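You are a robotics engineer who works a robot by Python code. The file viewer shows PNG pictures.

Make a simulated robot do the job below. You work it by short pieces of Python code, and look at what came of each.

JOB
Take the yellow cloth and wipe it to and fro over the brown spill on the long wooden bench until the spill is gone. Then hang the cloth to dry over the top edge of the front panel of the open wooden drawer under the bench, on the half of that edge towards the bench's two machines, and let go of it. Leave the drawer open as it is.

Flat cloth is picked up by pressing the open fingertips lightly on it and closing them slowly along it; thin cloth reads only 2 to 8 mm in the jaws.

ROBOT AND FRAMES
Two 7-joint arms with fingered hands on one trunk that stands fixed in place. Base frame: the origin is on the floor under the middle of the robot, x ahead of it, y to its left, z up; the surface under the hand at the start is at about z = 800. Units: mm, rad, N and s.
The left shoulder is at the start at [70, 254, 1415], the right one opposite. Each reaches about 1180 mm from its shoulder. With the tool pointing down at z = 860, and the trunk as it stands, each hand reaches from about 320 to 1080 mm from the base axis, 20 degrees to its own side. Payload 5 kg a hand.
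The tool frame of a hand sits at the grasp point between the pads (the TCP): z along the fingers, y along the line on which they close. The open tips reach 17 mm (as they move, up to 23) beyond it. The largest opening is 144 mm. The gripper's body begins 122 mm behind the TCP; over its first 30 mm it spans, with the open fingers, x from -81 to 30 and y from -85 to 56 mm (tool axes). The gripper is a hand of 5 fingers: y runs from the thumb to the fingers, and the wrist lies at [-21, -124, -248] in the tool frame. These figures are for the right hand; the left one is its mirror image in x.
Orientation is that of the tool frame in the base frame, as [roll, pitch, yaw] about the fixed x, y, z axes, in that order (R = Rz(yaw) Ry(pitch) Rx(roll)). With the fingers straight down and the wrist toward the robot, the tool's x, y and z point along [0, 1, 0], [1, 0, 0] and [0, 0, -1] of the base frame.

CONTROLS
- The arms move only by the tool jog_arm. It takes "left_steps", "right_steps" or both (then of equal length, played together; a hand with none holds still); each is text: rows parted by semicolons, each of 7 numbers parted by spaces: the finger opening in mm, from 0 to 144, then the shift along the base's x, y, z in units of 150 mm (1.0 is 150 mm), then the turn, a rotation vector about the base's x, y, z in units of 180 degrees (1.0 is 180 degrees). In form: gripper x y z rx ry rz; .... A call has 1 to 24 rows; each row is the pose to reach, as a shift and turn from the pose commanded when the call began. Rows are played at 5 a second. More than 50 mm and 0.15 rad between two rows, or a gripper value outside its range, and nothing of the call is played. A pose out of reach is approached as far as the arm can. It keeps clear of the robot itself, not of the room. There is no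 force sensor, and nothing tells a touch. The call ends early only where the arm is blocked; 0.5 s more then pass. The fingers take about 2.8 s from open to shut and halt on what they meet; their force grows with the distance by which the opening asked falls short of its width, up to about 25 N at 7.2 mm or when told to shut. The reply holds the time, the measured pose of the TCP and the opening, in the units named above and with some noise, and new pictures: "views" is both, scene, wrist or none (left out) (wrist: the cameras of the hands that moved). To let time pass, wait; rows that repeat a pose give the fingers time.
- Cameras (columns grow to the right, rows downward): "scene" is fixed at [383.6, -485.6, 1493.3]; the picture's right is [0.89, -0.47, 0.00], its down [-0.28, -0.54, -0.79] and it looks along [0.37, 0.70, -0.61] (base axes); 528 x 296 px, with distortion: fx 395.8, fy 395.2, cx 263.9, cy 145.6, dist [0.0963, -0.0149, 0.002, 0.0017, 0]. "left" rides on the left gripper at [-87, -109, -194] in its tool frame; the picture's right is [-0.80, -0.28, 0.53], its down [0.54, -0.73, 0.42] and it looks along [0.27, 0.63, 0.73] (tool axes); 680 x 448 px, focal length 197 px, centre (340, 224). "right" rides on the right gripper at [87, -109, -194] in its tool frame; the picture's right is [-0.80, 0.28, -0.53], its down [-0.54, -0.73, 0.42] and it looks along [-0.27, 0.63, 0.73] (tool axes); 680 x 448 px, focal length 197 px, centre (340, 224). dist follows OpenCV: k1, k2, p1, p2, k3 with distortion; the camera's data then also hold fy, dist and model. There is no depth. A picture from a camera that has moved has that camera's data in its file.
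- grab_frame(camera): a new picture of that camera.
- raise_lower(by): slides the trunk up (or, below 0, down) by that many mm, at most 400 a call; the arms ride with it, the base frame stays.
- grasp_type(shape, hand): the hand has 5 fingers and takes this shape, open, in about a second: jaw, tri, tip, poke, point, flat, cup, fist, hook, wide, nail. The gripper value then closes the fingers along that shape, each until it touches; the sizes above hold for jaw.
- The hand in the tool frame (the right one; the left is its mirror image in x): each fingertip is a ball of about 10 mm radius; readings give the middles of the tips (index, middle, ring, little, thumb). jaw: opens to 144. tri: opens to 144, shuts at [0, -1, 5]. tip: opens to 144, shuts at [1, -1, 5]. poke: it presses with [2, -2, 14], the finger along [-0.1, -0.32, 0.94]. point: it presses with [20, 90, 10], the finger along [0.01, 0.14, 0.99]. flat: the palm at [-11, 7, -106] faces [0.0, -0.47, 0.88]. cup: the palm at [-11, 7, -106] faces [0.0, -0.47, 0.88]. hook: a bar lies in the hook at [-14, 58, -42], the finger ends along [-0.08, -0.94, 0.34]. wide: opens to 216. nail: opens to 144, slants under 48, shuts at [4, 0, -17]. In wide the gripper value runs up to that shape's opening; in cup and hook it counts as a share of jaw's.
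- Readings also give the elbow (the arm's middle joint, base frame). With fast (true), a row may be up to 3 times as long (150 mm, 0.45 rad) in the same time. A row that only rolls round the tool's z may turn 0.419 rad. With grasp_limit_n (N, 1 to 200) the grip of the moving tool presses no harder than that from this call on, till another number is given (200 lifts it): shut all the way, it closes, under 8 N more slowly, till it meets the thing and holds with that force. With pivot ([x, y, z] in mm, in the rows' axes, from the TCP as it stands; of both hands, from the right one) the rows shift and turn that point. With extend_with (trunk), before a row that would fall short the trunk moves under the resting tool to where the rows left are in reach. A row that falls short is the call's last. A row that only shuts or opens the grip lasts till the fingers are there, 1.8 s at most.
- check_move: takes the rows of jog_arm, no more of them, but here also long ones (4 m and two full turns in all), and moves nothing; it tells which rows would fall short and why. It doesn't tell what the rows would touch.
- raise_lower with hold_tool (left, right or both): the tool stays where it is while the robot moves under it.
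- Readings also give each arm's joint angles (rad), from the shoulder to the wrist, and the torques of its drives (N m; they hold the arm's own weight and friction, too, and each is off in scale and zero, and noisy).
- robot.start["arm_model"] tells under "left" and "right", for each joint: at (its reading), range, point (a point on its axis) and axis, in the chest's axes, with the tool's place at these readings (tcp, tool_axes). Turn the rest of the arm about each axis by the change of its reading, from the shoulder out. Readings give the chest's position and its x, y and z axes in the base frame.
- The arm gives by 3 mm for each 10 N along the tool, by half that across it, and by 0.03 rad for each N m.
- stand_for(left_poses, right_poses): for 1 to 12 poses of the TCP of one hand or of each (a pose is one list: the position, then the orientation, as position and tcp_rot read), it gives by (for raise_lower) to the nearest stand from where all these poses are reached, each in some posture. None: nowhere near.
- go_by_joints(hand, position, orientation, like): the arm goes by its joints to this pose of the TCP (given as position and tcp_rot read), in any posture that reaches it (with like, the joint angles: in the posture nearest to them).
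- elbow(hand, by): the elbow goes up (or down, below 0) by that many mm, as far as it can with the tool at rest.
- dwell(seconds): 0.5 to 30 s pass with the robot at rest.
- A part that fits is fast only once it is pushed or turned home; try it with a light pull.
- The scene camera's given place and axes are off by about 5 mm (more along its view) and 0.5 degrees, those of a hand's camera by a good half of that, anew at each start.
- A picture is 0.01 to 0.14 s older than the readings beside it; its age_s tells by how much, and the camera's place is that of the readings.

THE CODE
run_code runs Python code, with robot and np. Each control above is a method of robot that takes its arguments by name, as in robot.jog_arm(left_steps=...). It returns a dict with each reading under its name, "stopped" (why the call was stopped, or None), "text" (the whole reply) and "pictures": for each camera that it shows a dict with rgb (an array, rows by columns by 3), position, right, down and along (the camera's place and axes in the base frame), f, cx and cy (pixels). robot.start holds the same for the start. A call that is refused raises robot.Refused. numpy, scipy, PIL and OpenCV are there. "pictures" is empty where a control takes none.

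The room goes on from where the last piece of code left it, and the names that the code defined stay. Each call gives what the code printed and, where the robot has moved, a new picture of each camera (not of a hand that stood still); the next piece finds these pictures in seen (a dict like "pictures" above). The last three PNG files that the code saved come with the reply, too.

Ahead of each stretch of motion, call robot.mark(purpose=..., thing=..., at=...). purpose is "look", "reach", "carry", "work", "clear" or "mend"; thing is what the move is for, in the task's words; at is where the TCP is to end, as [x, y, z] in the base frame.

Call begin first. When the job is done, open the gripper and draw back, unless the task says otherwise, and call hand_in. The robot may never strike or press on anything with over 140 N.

Request:
begin()

```text
The code runs in /workdir/runs/start0.
time: 0.0
left_position: [715.7, 426.9, 1064.5]
left_tcp_rot: [-3.139, 0.002, 1.571]
left_grip_width: 143.6
left_shape: jaw
left_fingertips: [[-9.0, 81.1, 4.8], [16.0, 82.3, 6.8], [39.3, 83.4, -0.4], [61.1, 80.0, -27.6], [-0.3, -82.9, 2.8]]
left_joint angles: [0.363, 0.716, -0.077, 1.965, 0.651, -1.543, 0.311]
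left_joint torques: [39.96, 15.26, 21.63, 10.03, -0.34, 1.08, 0.0]
left_elbow: [231.8, 557.7, 1096.8]
right_position: [837.5, -219.2, 1062.1]
right_tcp_rot: [-3.138, 0.002, 1.57]
right_grip_width: 143.6
right_shape: jaw
right_fingertips: [[9.6, 80.7, 5.4], [-15.3, 81.3, 6.1], [-39.2, 82.5, 0.3], [-61.5, 79.5, -26.2], [-0.7, -83.0, 3.3]]
right_joint angles: [0.668, 0.335, -0.363, 1.709, 0.319, -1.602, 0.387]
right_joint torques: [39.53, 2.9, 14.17, 8.91, -0.82, 1.83, 0.3]
right_elbow: [370.8, -396.2, 1085.7]
trunk travel left (down, up): [-513.0, 427.0]
chest position: [7.2, 1.1, 1414.8]
chest axes: [[1.0, -0.0002, -0.0055], [0.0002, 1.0, -0.001], [0.0055, 0.001, 1.0]]
at 0 s; pictures: scene, right, left
```

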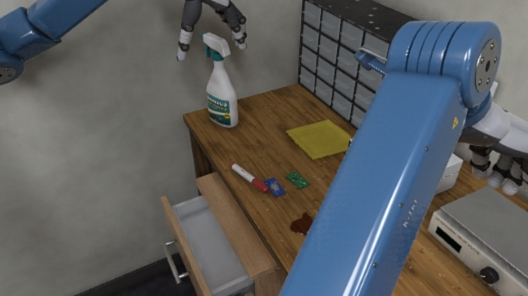

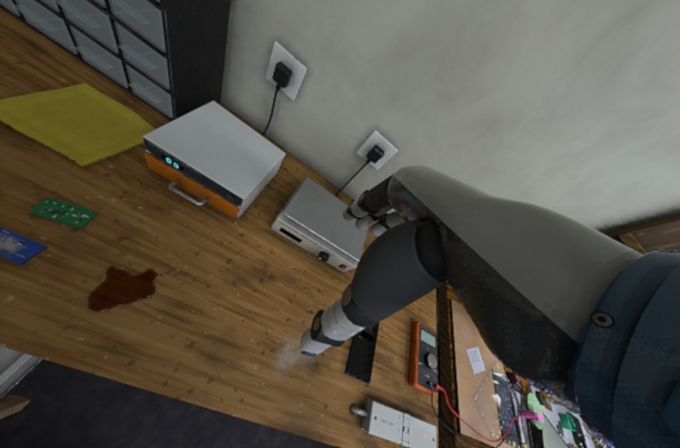

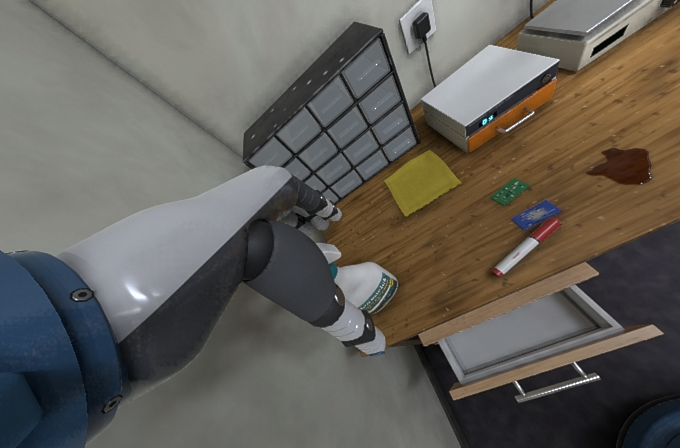

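```python
import cv2, json
from PIL import Image
st=robot.start
print(st.keys())
for k,v in st['pictures'].items():
    print(k,{a:(b if a!='rgb' else b.shape) for a,b in v.items()})
print(st['arm_model'])
P0=st['pictures']
for k in P0:
    Image.fromarray(P0[k]['rgb']).resize((P0[k]['rgb'].shape[1]*2,P0[k]['rgb'].shape[0]*2),Image.LANCZOS).save(f's0_{k}.png')
```

```text
dict_keys(['stopped', 'text', 'time', 'left_position', 'left_tcp_rot', 'left_grip_width', 'left_shape', 'left_fingertips', 'left_joint angles', 'left_joint torques', 'left_elbow', 'right_position', 'right_tcp_rot', 'right_grip_width', 'right_shape', 'right_fingertips', 'right_joint angles', 'right_joint torques', 'right_elbow', 'trunk travel left (down, up)', 'chest position', 'chest axes', 'pictures', 'arm_model'])
scene {'position': array([ 383.6, -485.6, 1493.3]), 'right': array([ 0.8851, -0.4653,  0.    ]), 'down': array([-0.2833, -0.5389, -0.7933]), 'along': array([ 0.3691,  0.7022, -0.6088]), 'f': 395.8, 'cx': 263.9, 'cy': 145.6, 'fy': 395.2, 'dist': array([ 0.0963, -0.0149,  0.002 ,  0.0017,  0.    ]), 'model': 'radial', 'age_s': 0.091, 'rgb': (296, 528, 3)}
right {'position': array([ 729.4, -133.1, 1255.7]), 'right': array([ 0.2842, -0.796 ,  0.5345]), 'down': array([-0.7265, -0.5425, -0.4217]), 'along': array([ 0.6256, -0.2685, -0.7325]), 'f': 197.3, 'cx': 340.0, 'cy': 224.0, 'age_s': 0.031, 'rgb': (448, 680, 3)}
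left {'position': array([ 607.8,  341.1, 1257.7]), 'right': array([-0.285 , -0.7975, -0.5318]), 'down': array([-0.7265,  0.5417, -0.4227]), 'along': array([ 0.6252,  0.2659, -0.7338]), 'f': 197.3, 'cx': 340.0, 'cy': 224.0, 'age_s': 0.034, 'rgb': (448, 680, 3)}
{'left': {'at': [0.36355, 0.71628, -0.07732, 1.96454, 0.65153, -1.54357, 0.31049], 'range': [[-1.15192, 2.96706], [-0.40143, 2.56563], [-2.56563, 2.56563], [0.03491, 2.51327], [-2.86234, 2.86234], [-2.00713, 2.00713], [-3.00197, 3.00197]], 'point': [[62.2, 170.2, 1.0], [62.2, 252.3, 1.0], [100.4, 344.6, -97.6], [222.9, 557.8, -316.9], [351.1, 536.0, -258.3], [577.7, 446.1, -94.4], [611.2, 446.1, -138.0]], 'axis': [[0.0, -1.0, -0.001], [0.9327, -0.0004, 0.3607], [-0.2721, -0.6573, 0.7028], [0.1641, -0.7513, -0.6392], [-0.7712, 0.3063, -0.558], [-0.2426, -0.9519, -0.1873], [-0.6094, -0.0007, 0.7929]], 'slides': [False, False, False, False, False, False, False], 'tcp': [704.3, 425.0, -341.5], 'tool_axes': [[0.0003, 1.0, 0.0011], [1.0, -0.0003, 0.0095], [0.0095, 0.0011, -1.0]]}, 'right': {'at': [0.66829, 0.33458, -0.36268, 1.70938, 0.3187, -1.60274, 0.38711], 'range': [[-1.15192, 2.96706], [-0.40143, 2.56563], [-2.56563, 2.56563], [0.03491, 2.51327], [-2.86234, 2.86234], [-2.00713, 2.00713], [-3.00197, 3.00197]], 'point': [[62.2, -173.1, 0.6], [62.2, -255.2, 0.5], [145.0, -301.2, -103.2], [366.3, -396.7, -327.8], [489.4, -354.4, -269.5], [699.2, -243.8, -96.2], [732.8, -243.8, -139.8]], 'axis': [[0.0, -1.0, -0.001], [-0.7815, 0.0006, -0.6239], [0.5893, -0.3276, -0.7385], [0.0857, -0.8836, 0.4603], [0.7142, 0.3766, 0.59], [0.299, -0.9263, 0.2293], [0.6098, 0.0006, -0.7926]], 'slides': [False, False, False, False, False, False, False], 'tcp': [826.0, -222.3, -343.2], 'tool_axes': [[0.0002, 1.0, 0.001], [1.0, -0.0002, 0.01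], [0.01, 0.001, -0.9999]]}}
at 0 s; pictures: s0_scene.png, s0_right.png, s0_left.png
```

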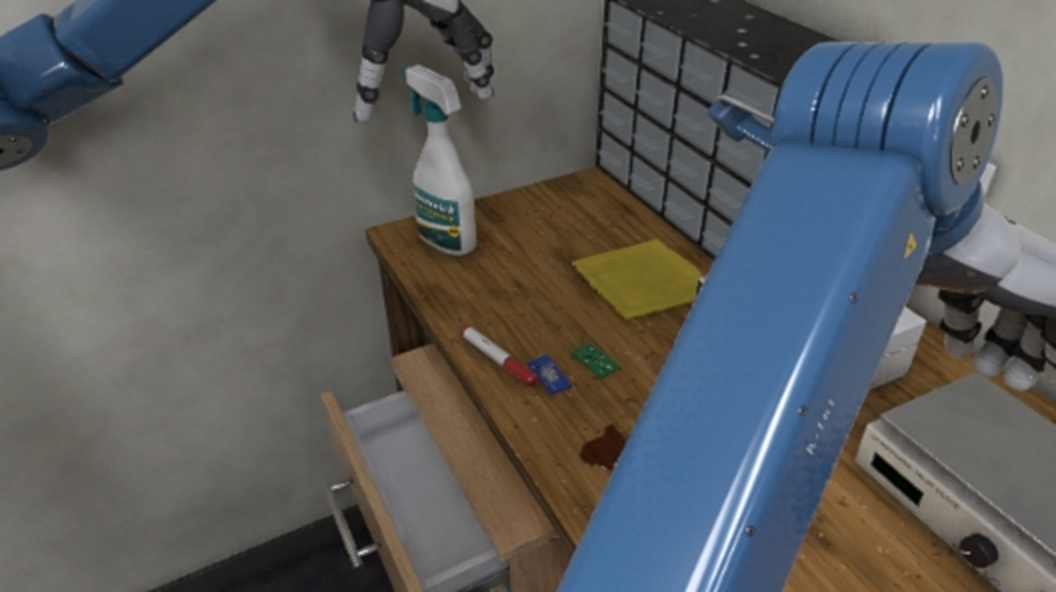

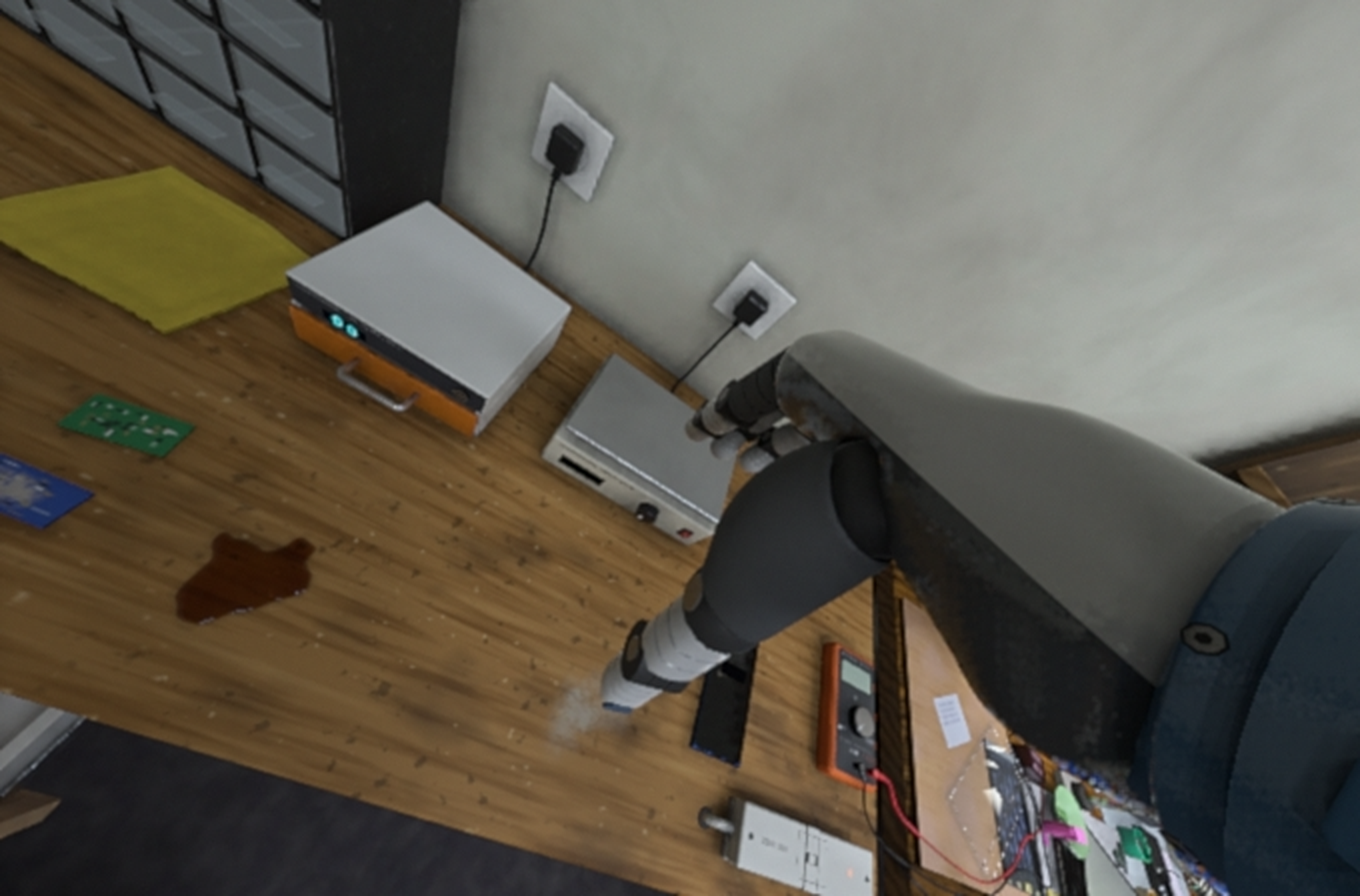

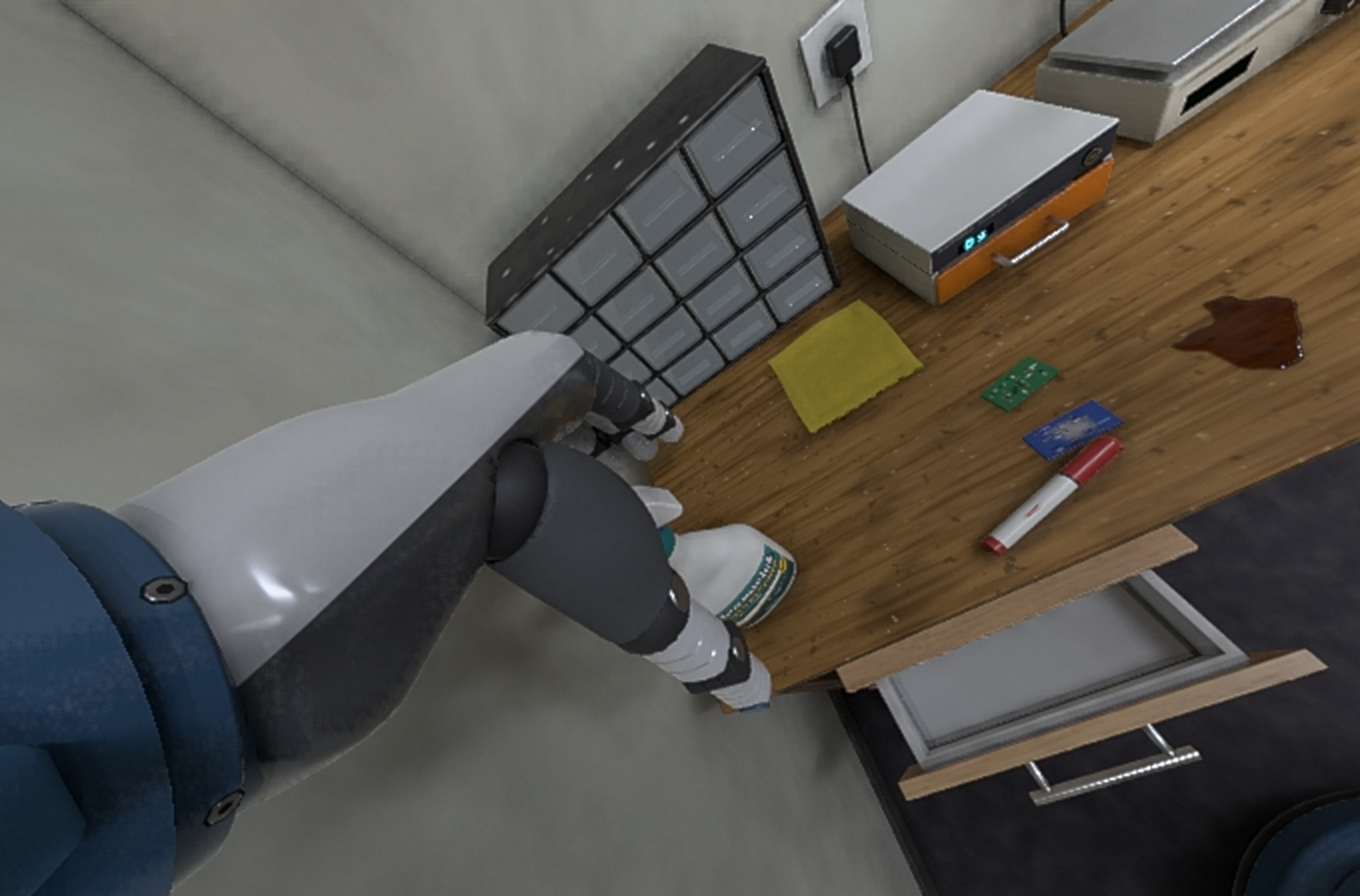

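```python
def ray(c,u,v):
    if 'dist' in c and c.get('dist') is not None:
        K=np.array([[c['f'],0,c['cx']],[0,c.get('fy',c['f']),c['cy']],[0,0,1]])
        x,y=cv2.undistortPoints(np.array([[[u,v]]],float),K,np.array(c['dist'],float))[0,0]
    else:
        x=(u-c['cx'])/c['f'];y=(v-c['cy'])/c['f']
    d=np.array(c['along'])+x*np.array(c['right'])+y*np.array(c['down'])
    return np.array(c['position'],float),d/np.linalg.norm(d)
def onz(c,u,v,z):
    o,d=ray(c,u,v);return o+d*(z-o[2])/d[2]
def tri(*obs):
    A=np.zeros((3,3));b=np.zeros(3);rs=[]
    for c,u,v in obs:
        o,d=ray(c,u,v);M=np.eye(3)-np.outer(d,d);A+=M;b+=M@o;rs.append((o,M))
    p=np.linalg.solve(A,b)
    return p.round(1),[round(float(np.linalg.norm(M@(p-o))),1) for o,M in rs]
def proj(c,p):
    p=np.atleast_2d(np.array(p,float))-np.array(c['position'])
    X=np.stack([p@np.array(c['right']),p@np.array(c['down']),p@np.array(c['along'])],1)
    K=np.array([[c['f'],0,c['cx']],[0,c.get('fy',c['f']),c['cy']],[0,0,1]])
    d=np.array(c['dist'],float) if c.get('dist') is not None else np.zeros(5)
    return cv2.projectPoints(X,np.zeros(3),np.zeros(3),K,d)[0][:,0]
def crop(c,box,s,name,grid=20):
    x0,y0,x1,y1=box
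    im=cv2.resize(c['rgb'][y0:y1,x0:x1],None,fx=s,fy=s,interpolation=cv2.INTER_CUBIC).copy()
    for x in range((x0+grid-1)//grid*grid,x1,grid):
        X=int((x-x0+.5)*s);cv2.line(im,(X,0),(X,8),(255,255,0),1);cv2.putText(im,str(x),(X-12,20),0,.4,(255,255,0),1)
        for y in range((y0+grid-1)//grid*grid,y1,grid):
            cv2.circle(im,(X,int((y-y0+.5)*s)),1,(0,255,255),-1)
    for y in range((y0+grid-1)//grid*grid,y1,grid):
        Y=int((y-y0+.5)*s);cv2.line(im,(0,Y),(8,Y),(255,255,0),1);cv2.putText(im,str(y),(10,Y+4),0,.4,(255,255,0),1)
    Image.fromarray(im).save(name)
S,L,R=P0['scene'],P0['left'],P0['right']
crop(S,(140,100,380,296),5,'a.png')
crop(L,(370,130,680,430),4,'b.png')
crop(R,(0,60,260,430),3,'c.png')
```

```text
at 0 s; pictures: a.png, b.png, c.png
```

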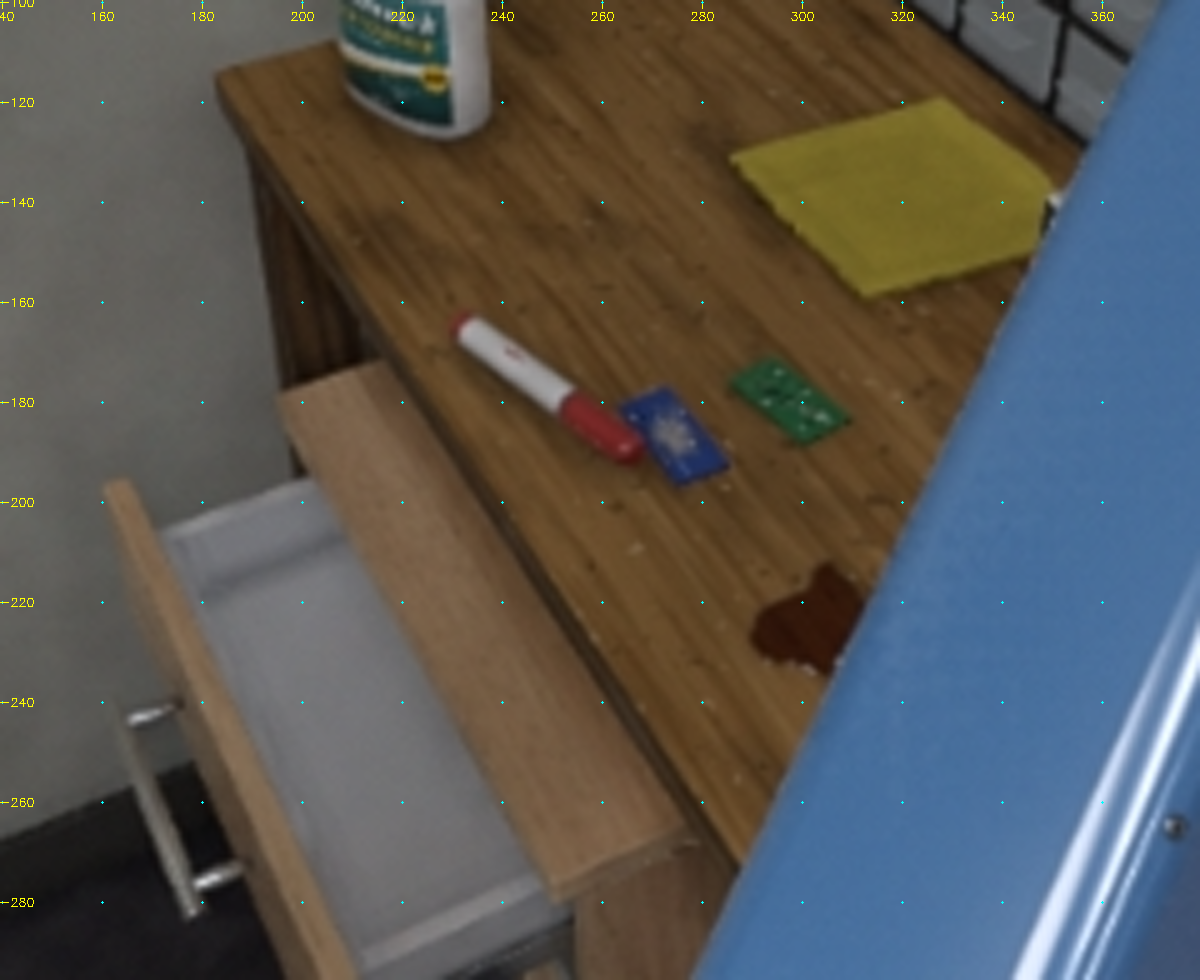

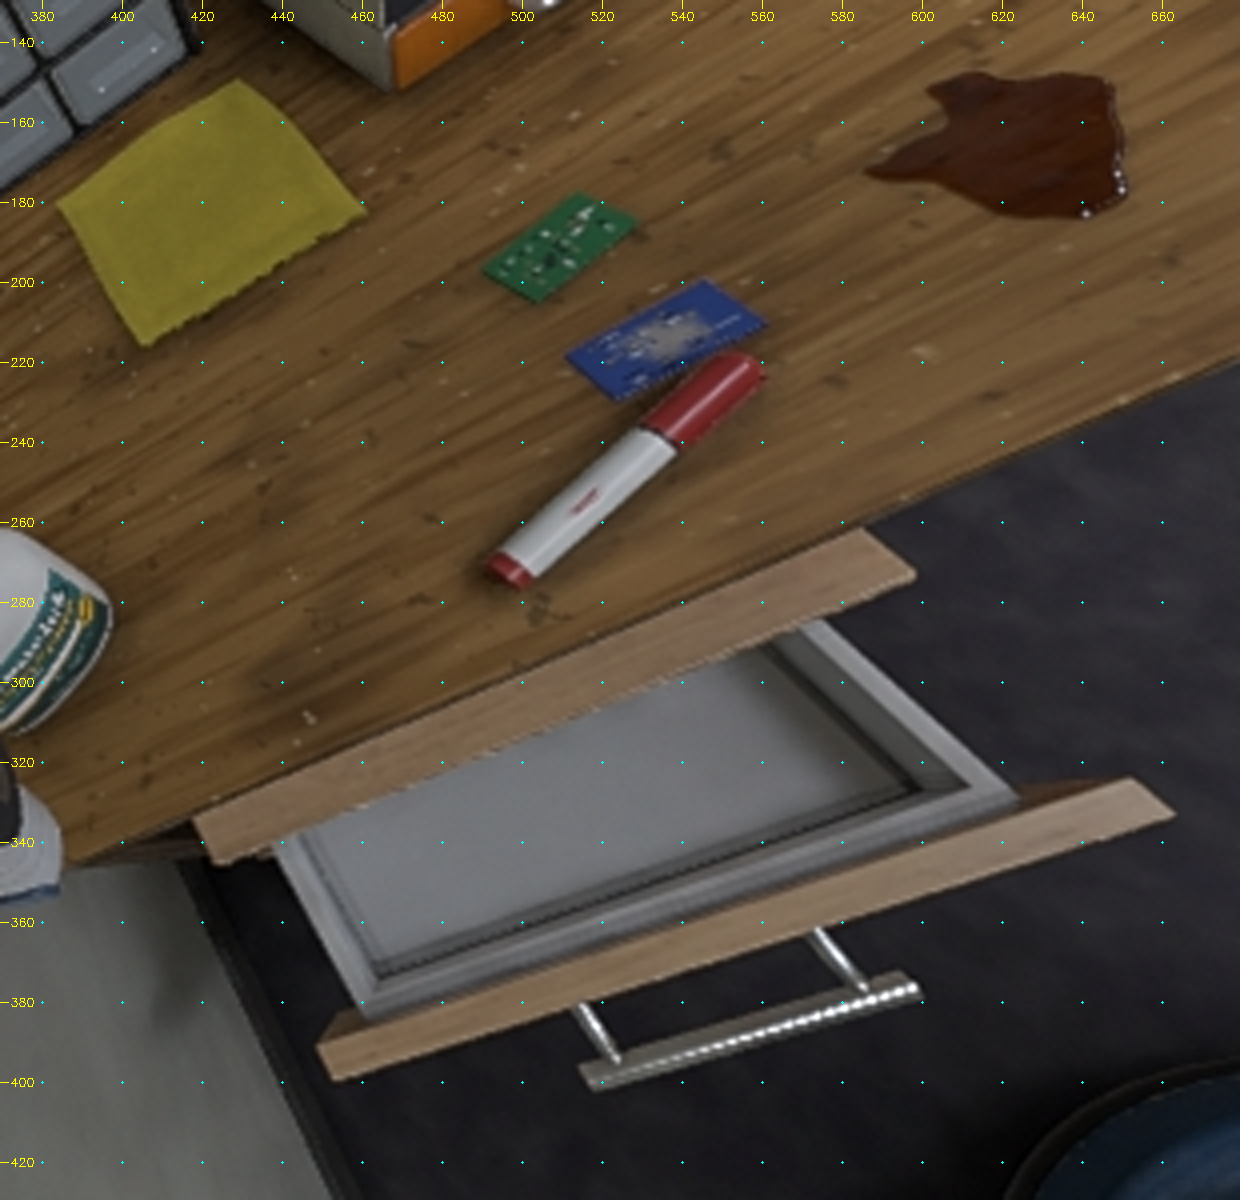

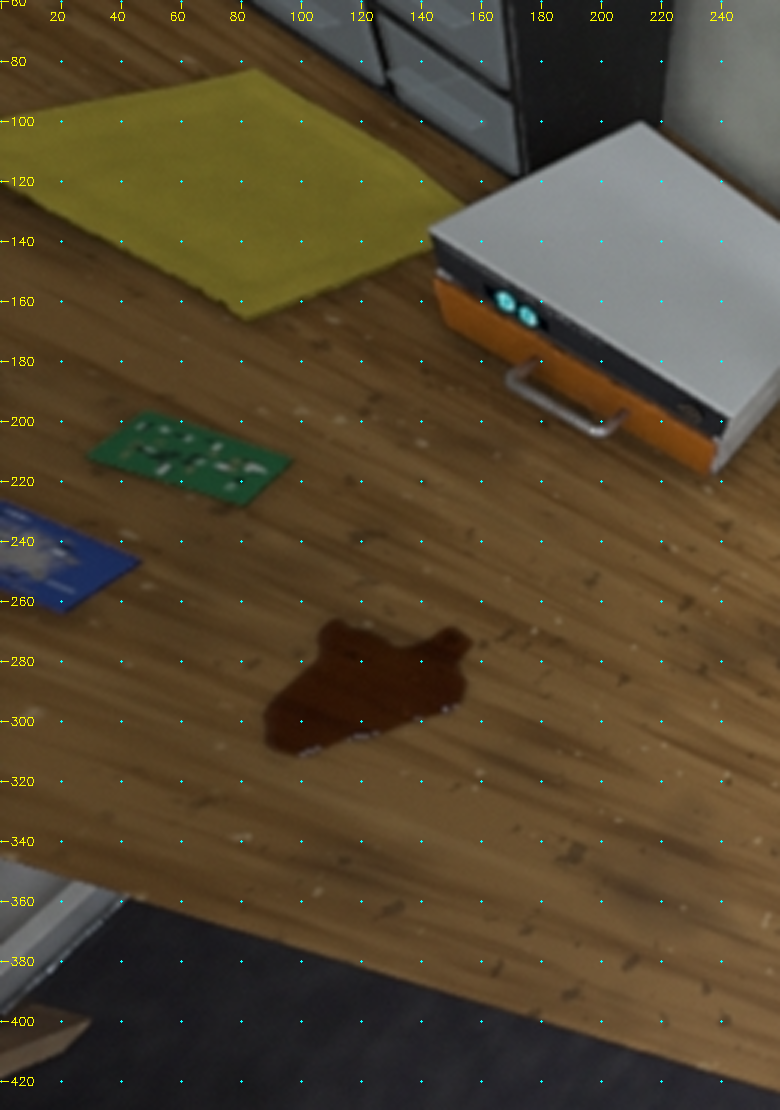

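```python
def cs(x,y): return (S,140+x/5-.5,100+y/5-.5)
def cl(x,y): return (L,370+x/4-.5,130+y/4-.5)
def cr(x,y): return (R,x/3-.5,60+y/3-.5)
print('cloth near-right',tri(cs(866,297),cl(367,212),cr(247,321)))
print('cloth near-left',tri(cs(730,159),cl(144,347)))
print('cloth far-left',tri(cs(941,97),cl(57,204),cr(256,69)))
print('cloth far-right',onz(*cl(238,79),800))
print('green',tri(cs(850,418),cl(580,192),cr(293,460)),tri(cs(805,445),cl(638,221),cr(245,506)),tri(cs(729,383),cl(537,303),cr(86,457)),tri(cs(772,357),cl(483,270),cr(146,411)))
print('blue',tri(cs(730,464),cl(704,280),cr(142,562)),tri(cs(680,486),cl(767,323),cr(64,612)))
print('marker',tri(cs(459,324),cl(503,573)),tri(cs(637,450),cl(748,366)))
print('spill tip',tri(cs(829,562),cl(866,172),cr(335,619)))
print('panel left outer',tri(cs(104,485),cl(335,1081)),'left inner',tri(cs(126,480),cl(317,1045)))
print('case top left',tri(cs(279,396),cl(217,865)),'right',tri(cs(558,895),cl(917,575)))
print('handle',tri(cs(192,916),cl(915,987)),tri(cs(130,718),cl(618,1062)))
print('inner box',tri(cs(162,537),cl(366,1018)))
print('machine corner',tri((L,468.0,151.5),(R,147,170)),tri((L,466,126),(R,143,136)),tri((L,559.5,60),(R,243,198.5)))
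```

```text
cloth near-right (array([886.5, 185.3, 810.6]), [1.9, 1.1, 2.1])
cloth near-left (array([885.5, 331.1, 813.1]), [0.4, 0.4])
cloth far-left (array([1034.1,  323.6,  812.7]), [3.5, 1.9, 3.9])
cloth far-right [1042.06273823  172.84020828  800.        ]
green (array([830.1, 110.9, 808.7]), [2.8, 1.0, 3.3]) (array([800.8, 106.1, 807.1]), [3.0, 0.5, 2.8]) (array([790.5, 164. , 806.7]), [2.7, 1.1, 3.1]) (array([819.8, 169. , 808.5]), [3.1, 1.1, 3.5])
blue (array([760.7, 111.2, 807.2]), [3.1, 0.6, 3.1]) (array([732. , 110.9, 806.5]), [2.6, 1.0, 3.0])
marker (array([682.4, 262. , 817.6]), [3.0, 3.0]) (array([716.9, 133.8, 817.8]), [0.5, 0.5])
spill tip (array([770.3,  36.2, 805.5]), [2.9, 1.3, 3.6])
panel left outer (array([517.4, 480.3, 583.1]), [2.1, 2.1]) left inner (array([532.9, 481.5, 579.4]), [3.5, 3.5])
case top left (array([636.6, 480.4, 609.2]), [0.9, 0.9]) right (array([637. ,  65.4, 600. ]), [0.9, 0.9])
handle (array([477. , 192.1, 527.5]), [2.6, 2.6]) (array([483.5, 337.6, 529.3]), [1.0, 1.0])
inner box (array([538.8, 449.4, 553.3]), [0.7, 0.7])
machine corner (array([944.8, 124.2, 813. ]), [2.9, 2.9]) (array([950.8, 124.1, 892.7]), [2.4, 2.4]) (array([950.3, -59.5, 894.2]), [1.6, 1.6])
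at 0 s; pictures: none, as the robot has not moved
```

```python
def ortho(c,z,xr,yr,s=2,grid=50):
    xs=np.arange(xr[1],xr[0],-1/s);ys=np.arange(yr[1],yr[0],-1/s)
    X,Y=np.meshgrid(xs,ys,indexing='ij')
    p=np.stack([X.ravel(),Y.ravel(),np.full(X.size,z)],1)-np.array(c['position'])
    a=p@np.array(c['along']);x=p@np.array(c['right'])/a;y=p@np.array(c['down'])/a
    if c.get('dist') is not None:
        k1,k2,p1,p2,k3=c['dist'];r2=x*x+y*y;g=1+k1*r2+k2*r2*r2
        x,y=x*g+2*p1*x*y+p2*(r2+2*x*x),y*g+p1*(r2+2*y*y)+2*p2*x*y
    u=(c['f']*x+c['cx']);v=(c.get('fy',c['f'])*y+c['cy']);u[a<=0]=-9
    im=cv2.remap(c['rgb'],u.reshape(X.shape).astype('f4'),v.reshape(X.shape).astype('f4'),cv2.INTER_CUBIC)
    if grid:
        for x in range((xr[0]//grid+1)*grid,xr[1],grid):
            Yp=int((xr[1]-x)*s);cv2.putText(im,str(x),(2,Yp+4),0,.4,(255,255,0),1)
            for y in range((yr[0]//grid+1)*grid,yr[1],grid):
                cv2.circle(im,(int((yr[1]-y)*s),Yp),2,(0,255,255),-1)
        for y in range((yr[0]//grid+1)*grid,yr[1],grid):
            cv2.putText(im,str(y),(int((yr[1]-y)*s)-12,12),0,.4,(255,255,0),1)
    return im
Image.fromarray(ortho(L,805,(560,1150),(-250,620),1.5)).save('a.png')
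Image.fromarray(ortho(R,805,(560,1150),(-450,420),1.5)).save('b.png')
Image.fromarray(np.vstack([ortho(L,585,(420,720),(0,550),2),ortho(S,585,(420,720),(0,550),2)])).save('c.png')
```

```text
at 0 s; pictures: a.png, b.png, c.png
```

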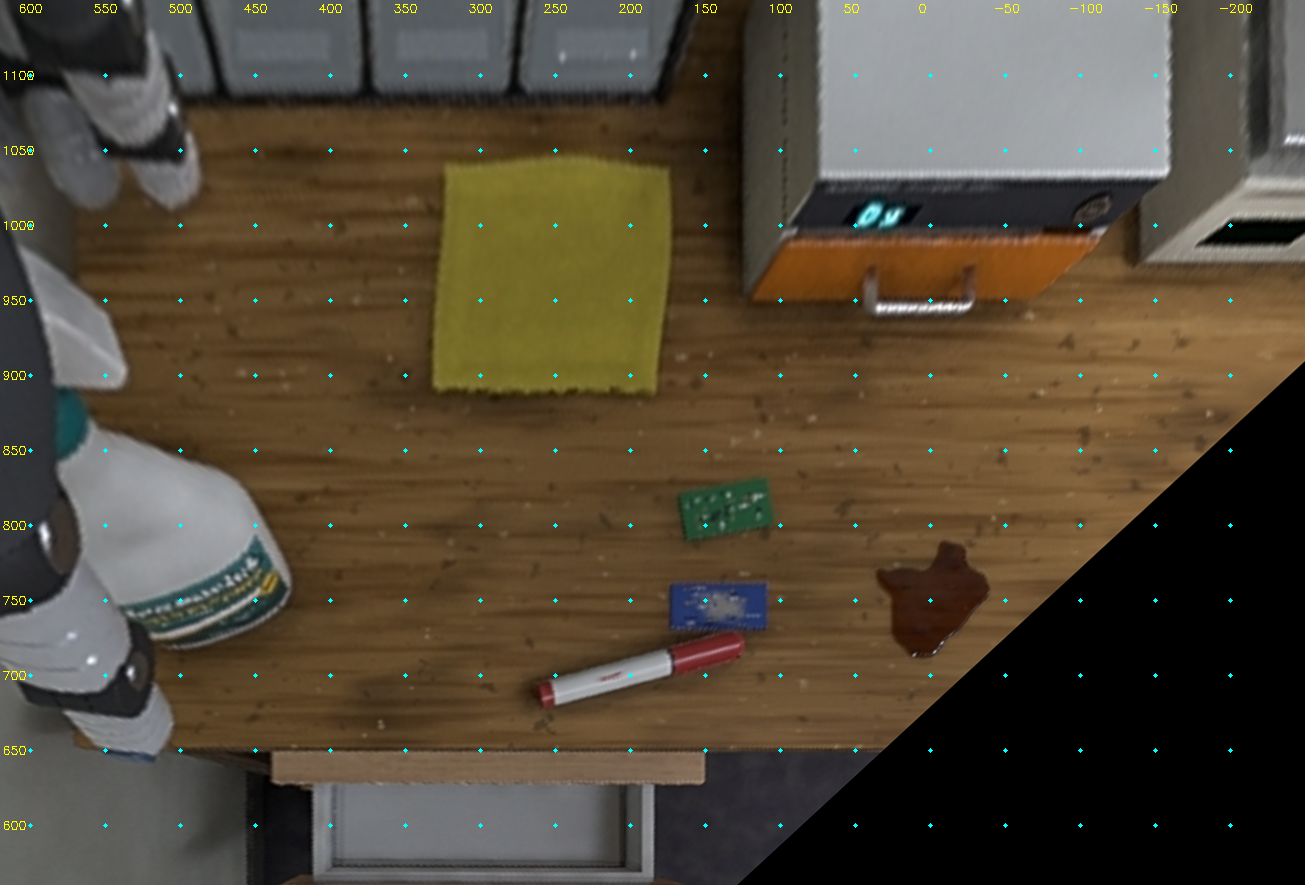

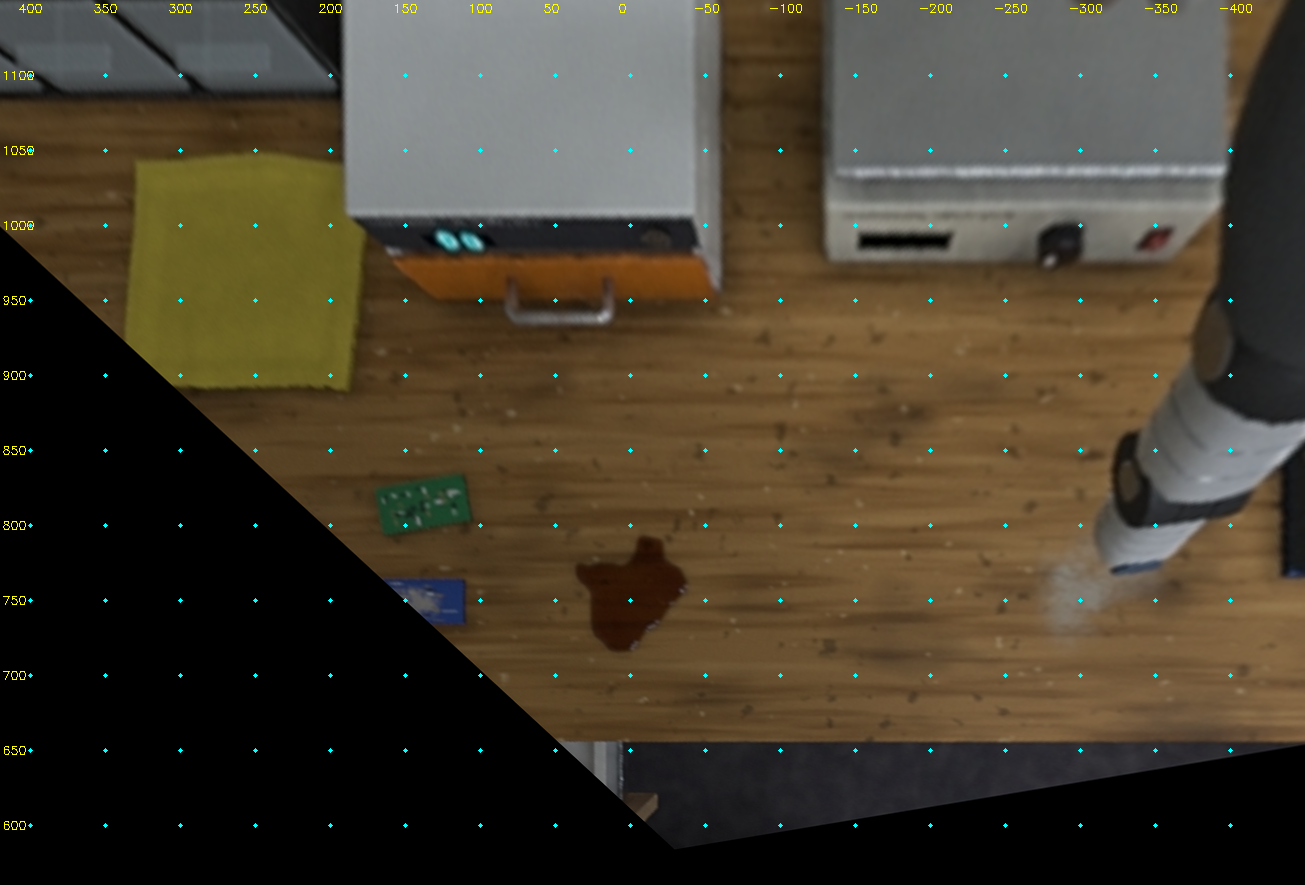

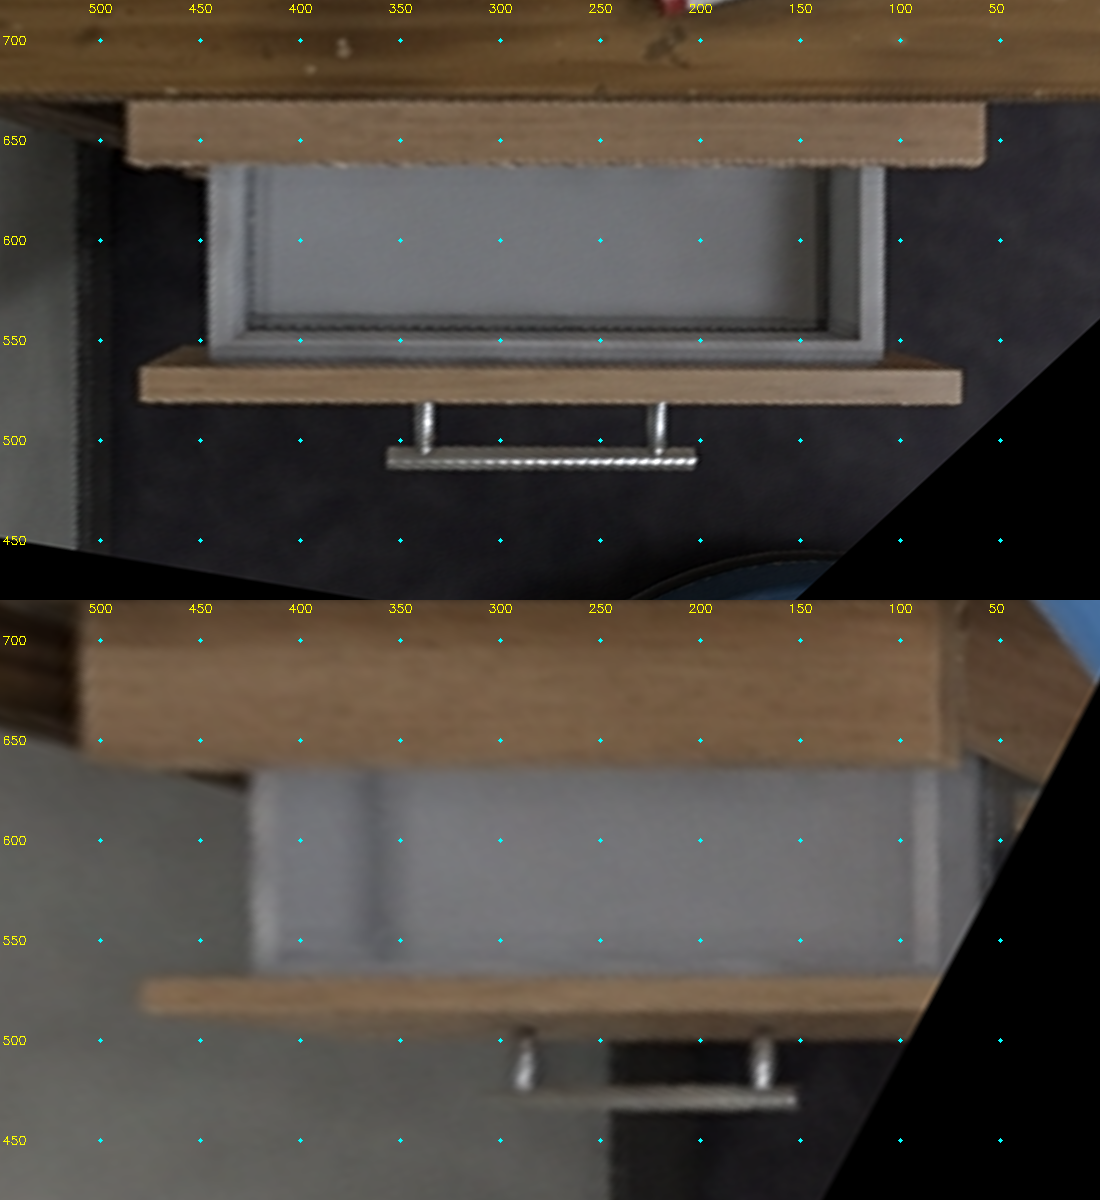

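```python
from scipy.spatial.transform import Rotation as Rot
from scipy.interpolate import CubicSpline, PchipInterpolator
print('bottle head',tri((S,229,52),(L,340,255)),tri((S,218,58),(L,333,272)))
R0=Rot.from_matrix(np.array([[0,1,0],[1,0,0],[0,0,-1.]]))
cmd={'p':np.array(st['left_position'],float),'R':Rot.from_euler('xyz',st['left_tcp_rot']),'g':144.}
def rows(seq):
    out=[]
    for p,Rr,g in seq:
        d=(np.array(p)-cmd['p'])/150;rv=(Rr*cmd['R'].inv()).as_rotvec()/np.pi
        out.append(' '.join(['%.1f'%g]+['%.5f'%a for a in (*d,*rv)]))
    return '; '.join(out)
def show(r):
    print('t',r['time'],'stopped',r['stopped'])
    for k in ['position','tcp_rot','grip_width','fingertips','joint torques','elbow']: print(' ',k,r['left_'+k])
    print('  cmd',cmd['p'].round(1),'chest',r['chest position'])
def tipsw(r):
    return Rot.from_euler('xyz',r['left_tcp_rot']).apply(np.array(r['left_fingertips']))+np.array(r['left_position'])
log=[]
def play(seq,**kw):
    r=robot.jog_arm(left_steps=rows(seq),**kw)
    cmd['p']=np.array(seq[-1][0],float);cmd['R']=seq[-1][1];cmd['g']=seq[-1][2]
    log.append(r);show(r);return r
def path(pts,n,R1=None,g1=None,ease=.6):
    pts=np.array([cmd['p']]+[np.array(p,float) for p in pts])
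    s=np.r_[0,np.cumsum(np.linalg.norm(np.diff(pts,axis=0),axis=1))];s/=s[-1]
    f=PchipInterpolator(s,pts) if len(pts)>2 else (lambda t:pts[0]+t*(pts[1]-pts[0]))
    R1=R1 if R1 is not None else cmd['R'];g1=cmd['g'] if g1 is None else g1
    rv=(R1*cmd['R'].inv()).as_rotvec();seq=[]
    for i in range(1,n+1):
        t=i/n;t=(1-ease)*t+ease*(.5-.5*np.cos(np.pi*t))
        seq.append((np.array(f(t)),Rot.from_rotvec(rv*t)*cmd['R'],cmd['g']+(g1-cmd['g'])*t))
    ps=np.array([cmd['p']]+[q[0] for q in seq]);print('max step',np.linalg.norm(np.diff(ps,axis=0),axis=1).max().round(1))
    return seq
seq=path([(775,345,1066),(880,272,985),(936,252,858)],12,R0,48)
print(robot.check_move(left_steps=rows(seq+[((936,252,820),R0,48),((900,230,960),R0,0),((800,-20,950),R0,0),((750,-30,820),R0,0),((700,20,820),R0,0),((570,150,900),R0,0),((570,160,640),R0,0),((495,160,610),R0,0)]))['text'])
```

```text
bottle head (array([ 755.3,  436.4, 1042.7]), [8.6, 8.6]) (array([ 740.4,  463.7, 1022.5]), [0.6, 0.6])
max step 48.0
every row is in reach
left fingertips at the last pose, as now bent (base frame): [[575.0, 150.0, 607.0], [576.0, 175.0, 606.0], [577.0, 198.0, 612.0], [574.0, 220.0, 639.0], [411.0, 159.0, 608.0]]
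at 0 s; pictures: scene
```

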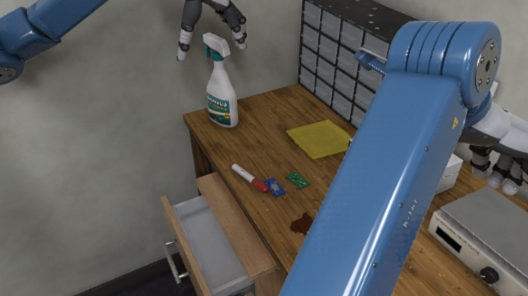

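```python
robot.mark(purpose='reach',thing='yellow cloth',at=[936,252,822])
seq=path([(770,345,1068),(880,272,985),(936,252,852)],13,R0,48)
r=play(seq,views='both')
print(tipsw(r).round(1))
L1=r['pictures']['left'];S1=r['pictures']['scene']
crop(L1,(200,100,680,448),2.5 if False else 3,'a.png')
```

```text
max step 45.4
t 3.9 stopped None
  position [935.8, 251.3, 853.3]
  tcp_rot [3.14, -0.004, 1.568]
  grip_width 48.6
  fingertips [[-8.3, 34.4, 5.6], [14.2, 34.3, 4.6], [39.1, 35.8, 0.0], [61.1, 37.7, -17.2], [-0.4, -35.0, 3.8]]
  joint torques [59.92, 4.46, 13.84, 13.52, -0.28, 1.05, 0.03]
  elbow [382.0, 368.9, 1084.4]
  cmd [936. 252. 852.] chest [9.3, -0.5, 1413.8]
[[970.2 242.9 847.7]
 [970.1 265.4 848.8]
 [971.7 290.3 853.5]
 [973.6 312.2 870.8]
 [900.8 251.  849.4]]
at 4 s; pictures: scene, left, a.png
```

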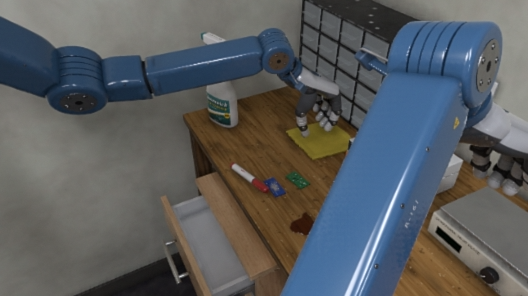

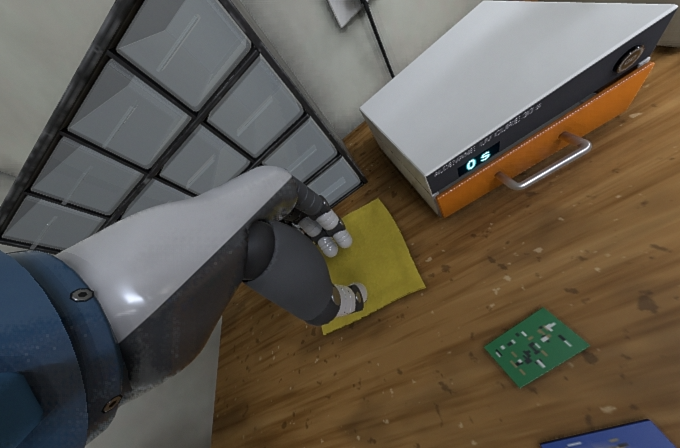

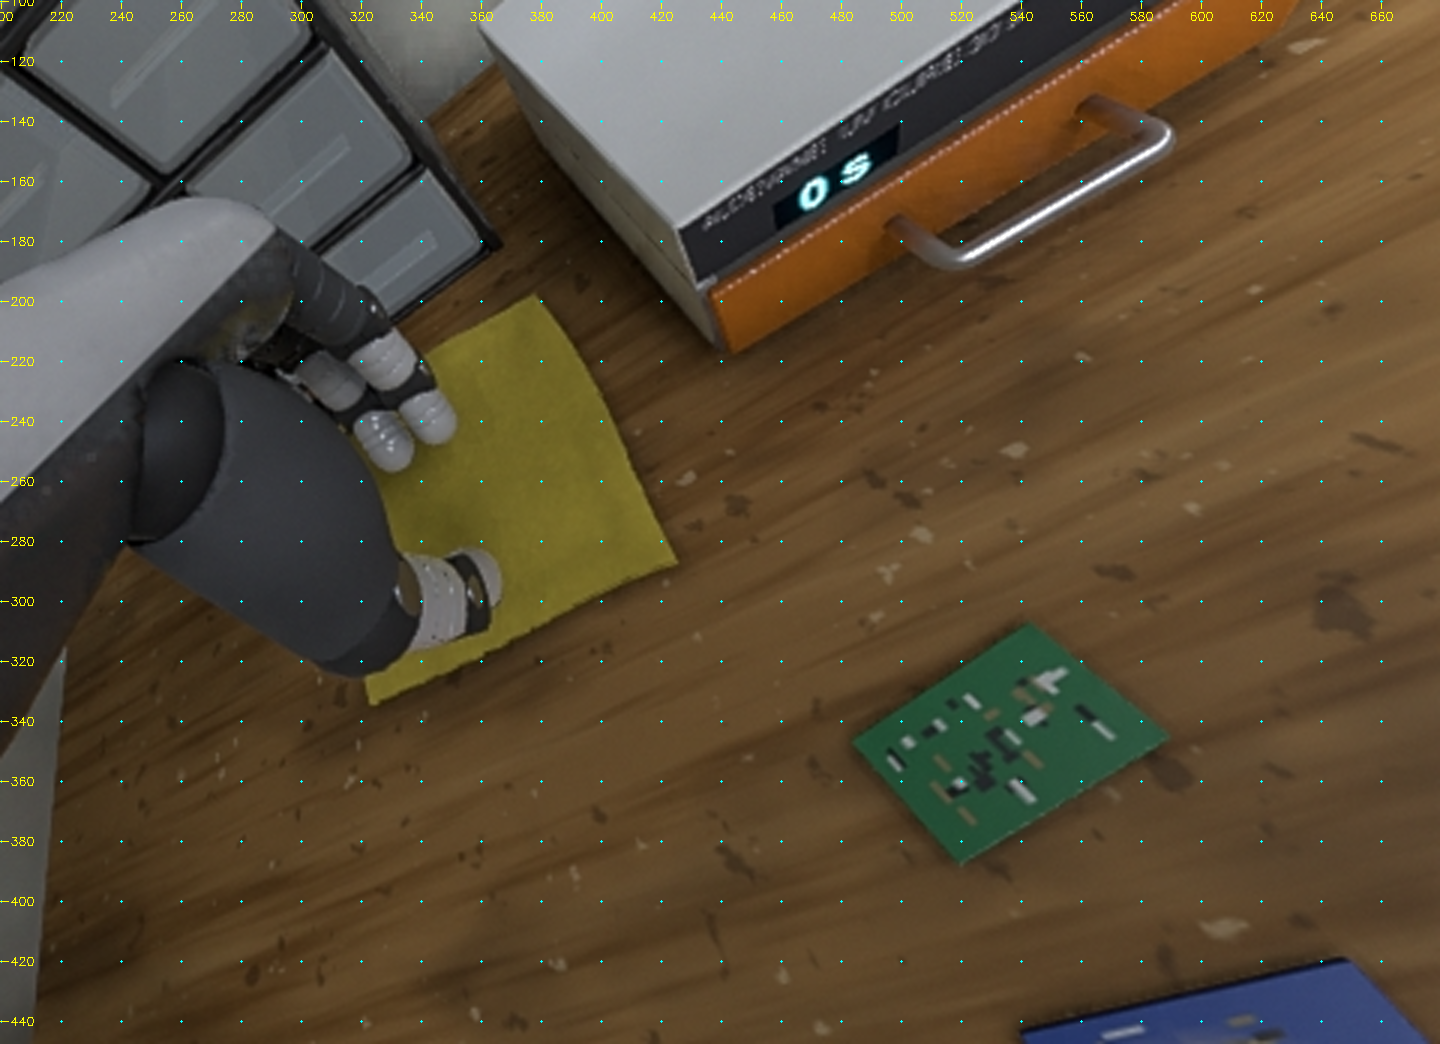

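```python
def c1(x,y): return (L1,200+x/3-.5,100+y/3-.5)
print('green',tri(c1(1028,621),cl(580,192),cr(293,460)),tri(c1(1171,737),cl(638,221),cr(245,506)),tri(c1(961,865),cl(537,303),cr(86,457)),tri(c1(851,742),cl(483,270),cr(146,411)))
print('green L only',tri(c1(1028,621),cl(580,192)),tri(c1(1171,737),cl(638,221)),tri(c1(961,865),cl(537,303)),tri(c1(851,742),cl(483,270)))
print('cloth',tri(c1(678,564),cl(367,212),cr(247,321)),tri(c1(369,706),cl(144,347),cs(730,159)),tri(c1(536,294),cl(238,79)))
# match the bench texture between views for several heights
def hp(im):
    g=cv2.cvtColor(im,cv2.COLOR_RGB2GRAY).astype('f4');return cv2.GaussianBlur(g,(0,0),2)-cv2.GaussianBlur(g,(0,0),10)
for z in (798,801,804,807,810):
    a=hp(ortho(L1,z,(835,915),(20,170),2,0));b=hp(ortho(R,z,(835,915),(20,170),2,0));c=hp(ortho(L,z,(835,915),(20,170),2,0))
    w=cv2.createHanningWindow(a.shape[::-1],cv2.CV_32F)
    def sh(a,b):
        m=cv2.matchTemplate(a,b[20:-20,20:-20],cv2.TM_CCOEFF_NORMED);_,mx,_,l=cv2.minMaxLoc(m);return (np.array(l)-20)/2,round(mx,2)
    print(z,sh(a,b),sh(a,c),sh(b,c))
Image.fromarray(ortho(L1,808,(760,1100),(0,400),3)).save('a.png')
```

```text
green (array([831.4, 110.6, 806.8]), [1.4, 1.7, 2.1]) (array([801.4, 105.5, 806.5]), [1.9, 0.3, 2.0]) (array([791. , 163.3, 806.5]), [1.4, 1.2, 2.5]) (array([821. , 168.5, 807.1]), [1.3, 1.7, 2.3])
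green L only (array([830.1, 111.1, 807.7]), [1.1, 1.1]) (array([800. , 106.9, 809.4]), [0.1, 0.1]) (array([789.6, 163.6, 807. ]), [0.2, 0.2]) (array([819.6, 168.8, 807.9]), [0.9, 0.9])
cloth (array([886.2, 185. , 808.8]), [2.2, 0.2, 2.1]) (array([887.3, 331. , 811.2]), [2.1, 0.1, 2.0]) (array([1030.7,  176.7,  810.3]), [1.2, 1.2])
798 (array([4.5, 5.5]), 0.96) (array([-3. ,  3.5]), 0.96) (array([-8. , -1.5]), 0.97)
801 (array([2.5, 5. ]), 0.96) (array([-2.5,  2.5]), 0.97) (array([-4.5, -2.5]), 0.97)
804 (array([0. , 4.5]), 0.96) (array([-1.5,  1.5]), 0.96) (array([-1.5, -3. ]), 0.97)
807 (array([-2.5,  4. ]), 0.96) (array([-0.5,  0. ]), 0.95) (array([ 1.5, -4. ]), 0.97)
810 (array([-4.5,  3.5]), 0.95) (array([ 0., -1.]), 0.94) (array([ 5. , -4.5]), 0.97)
at 4 s; pictures: a.png
```

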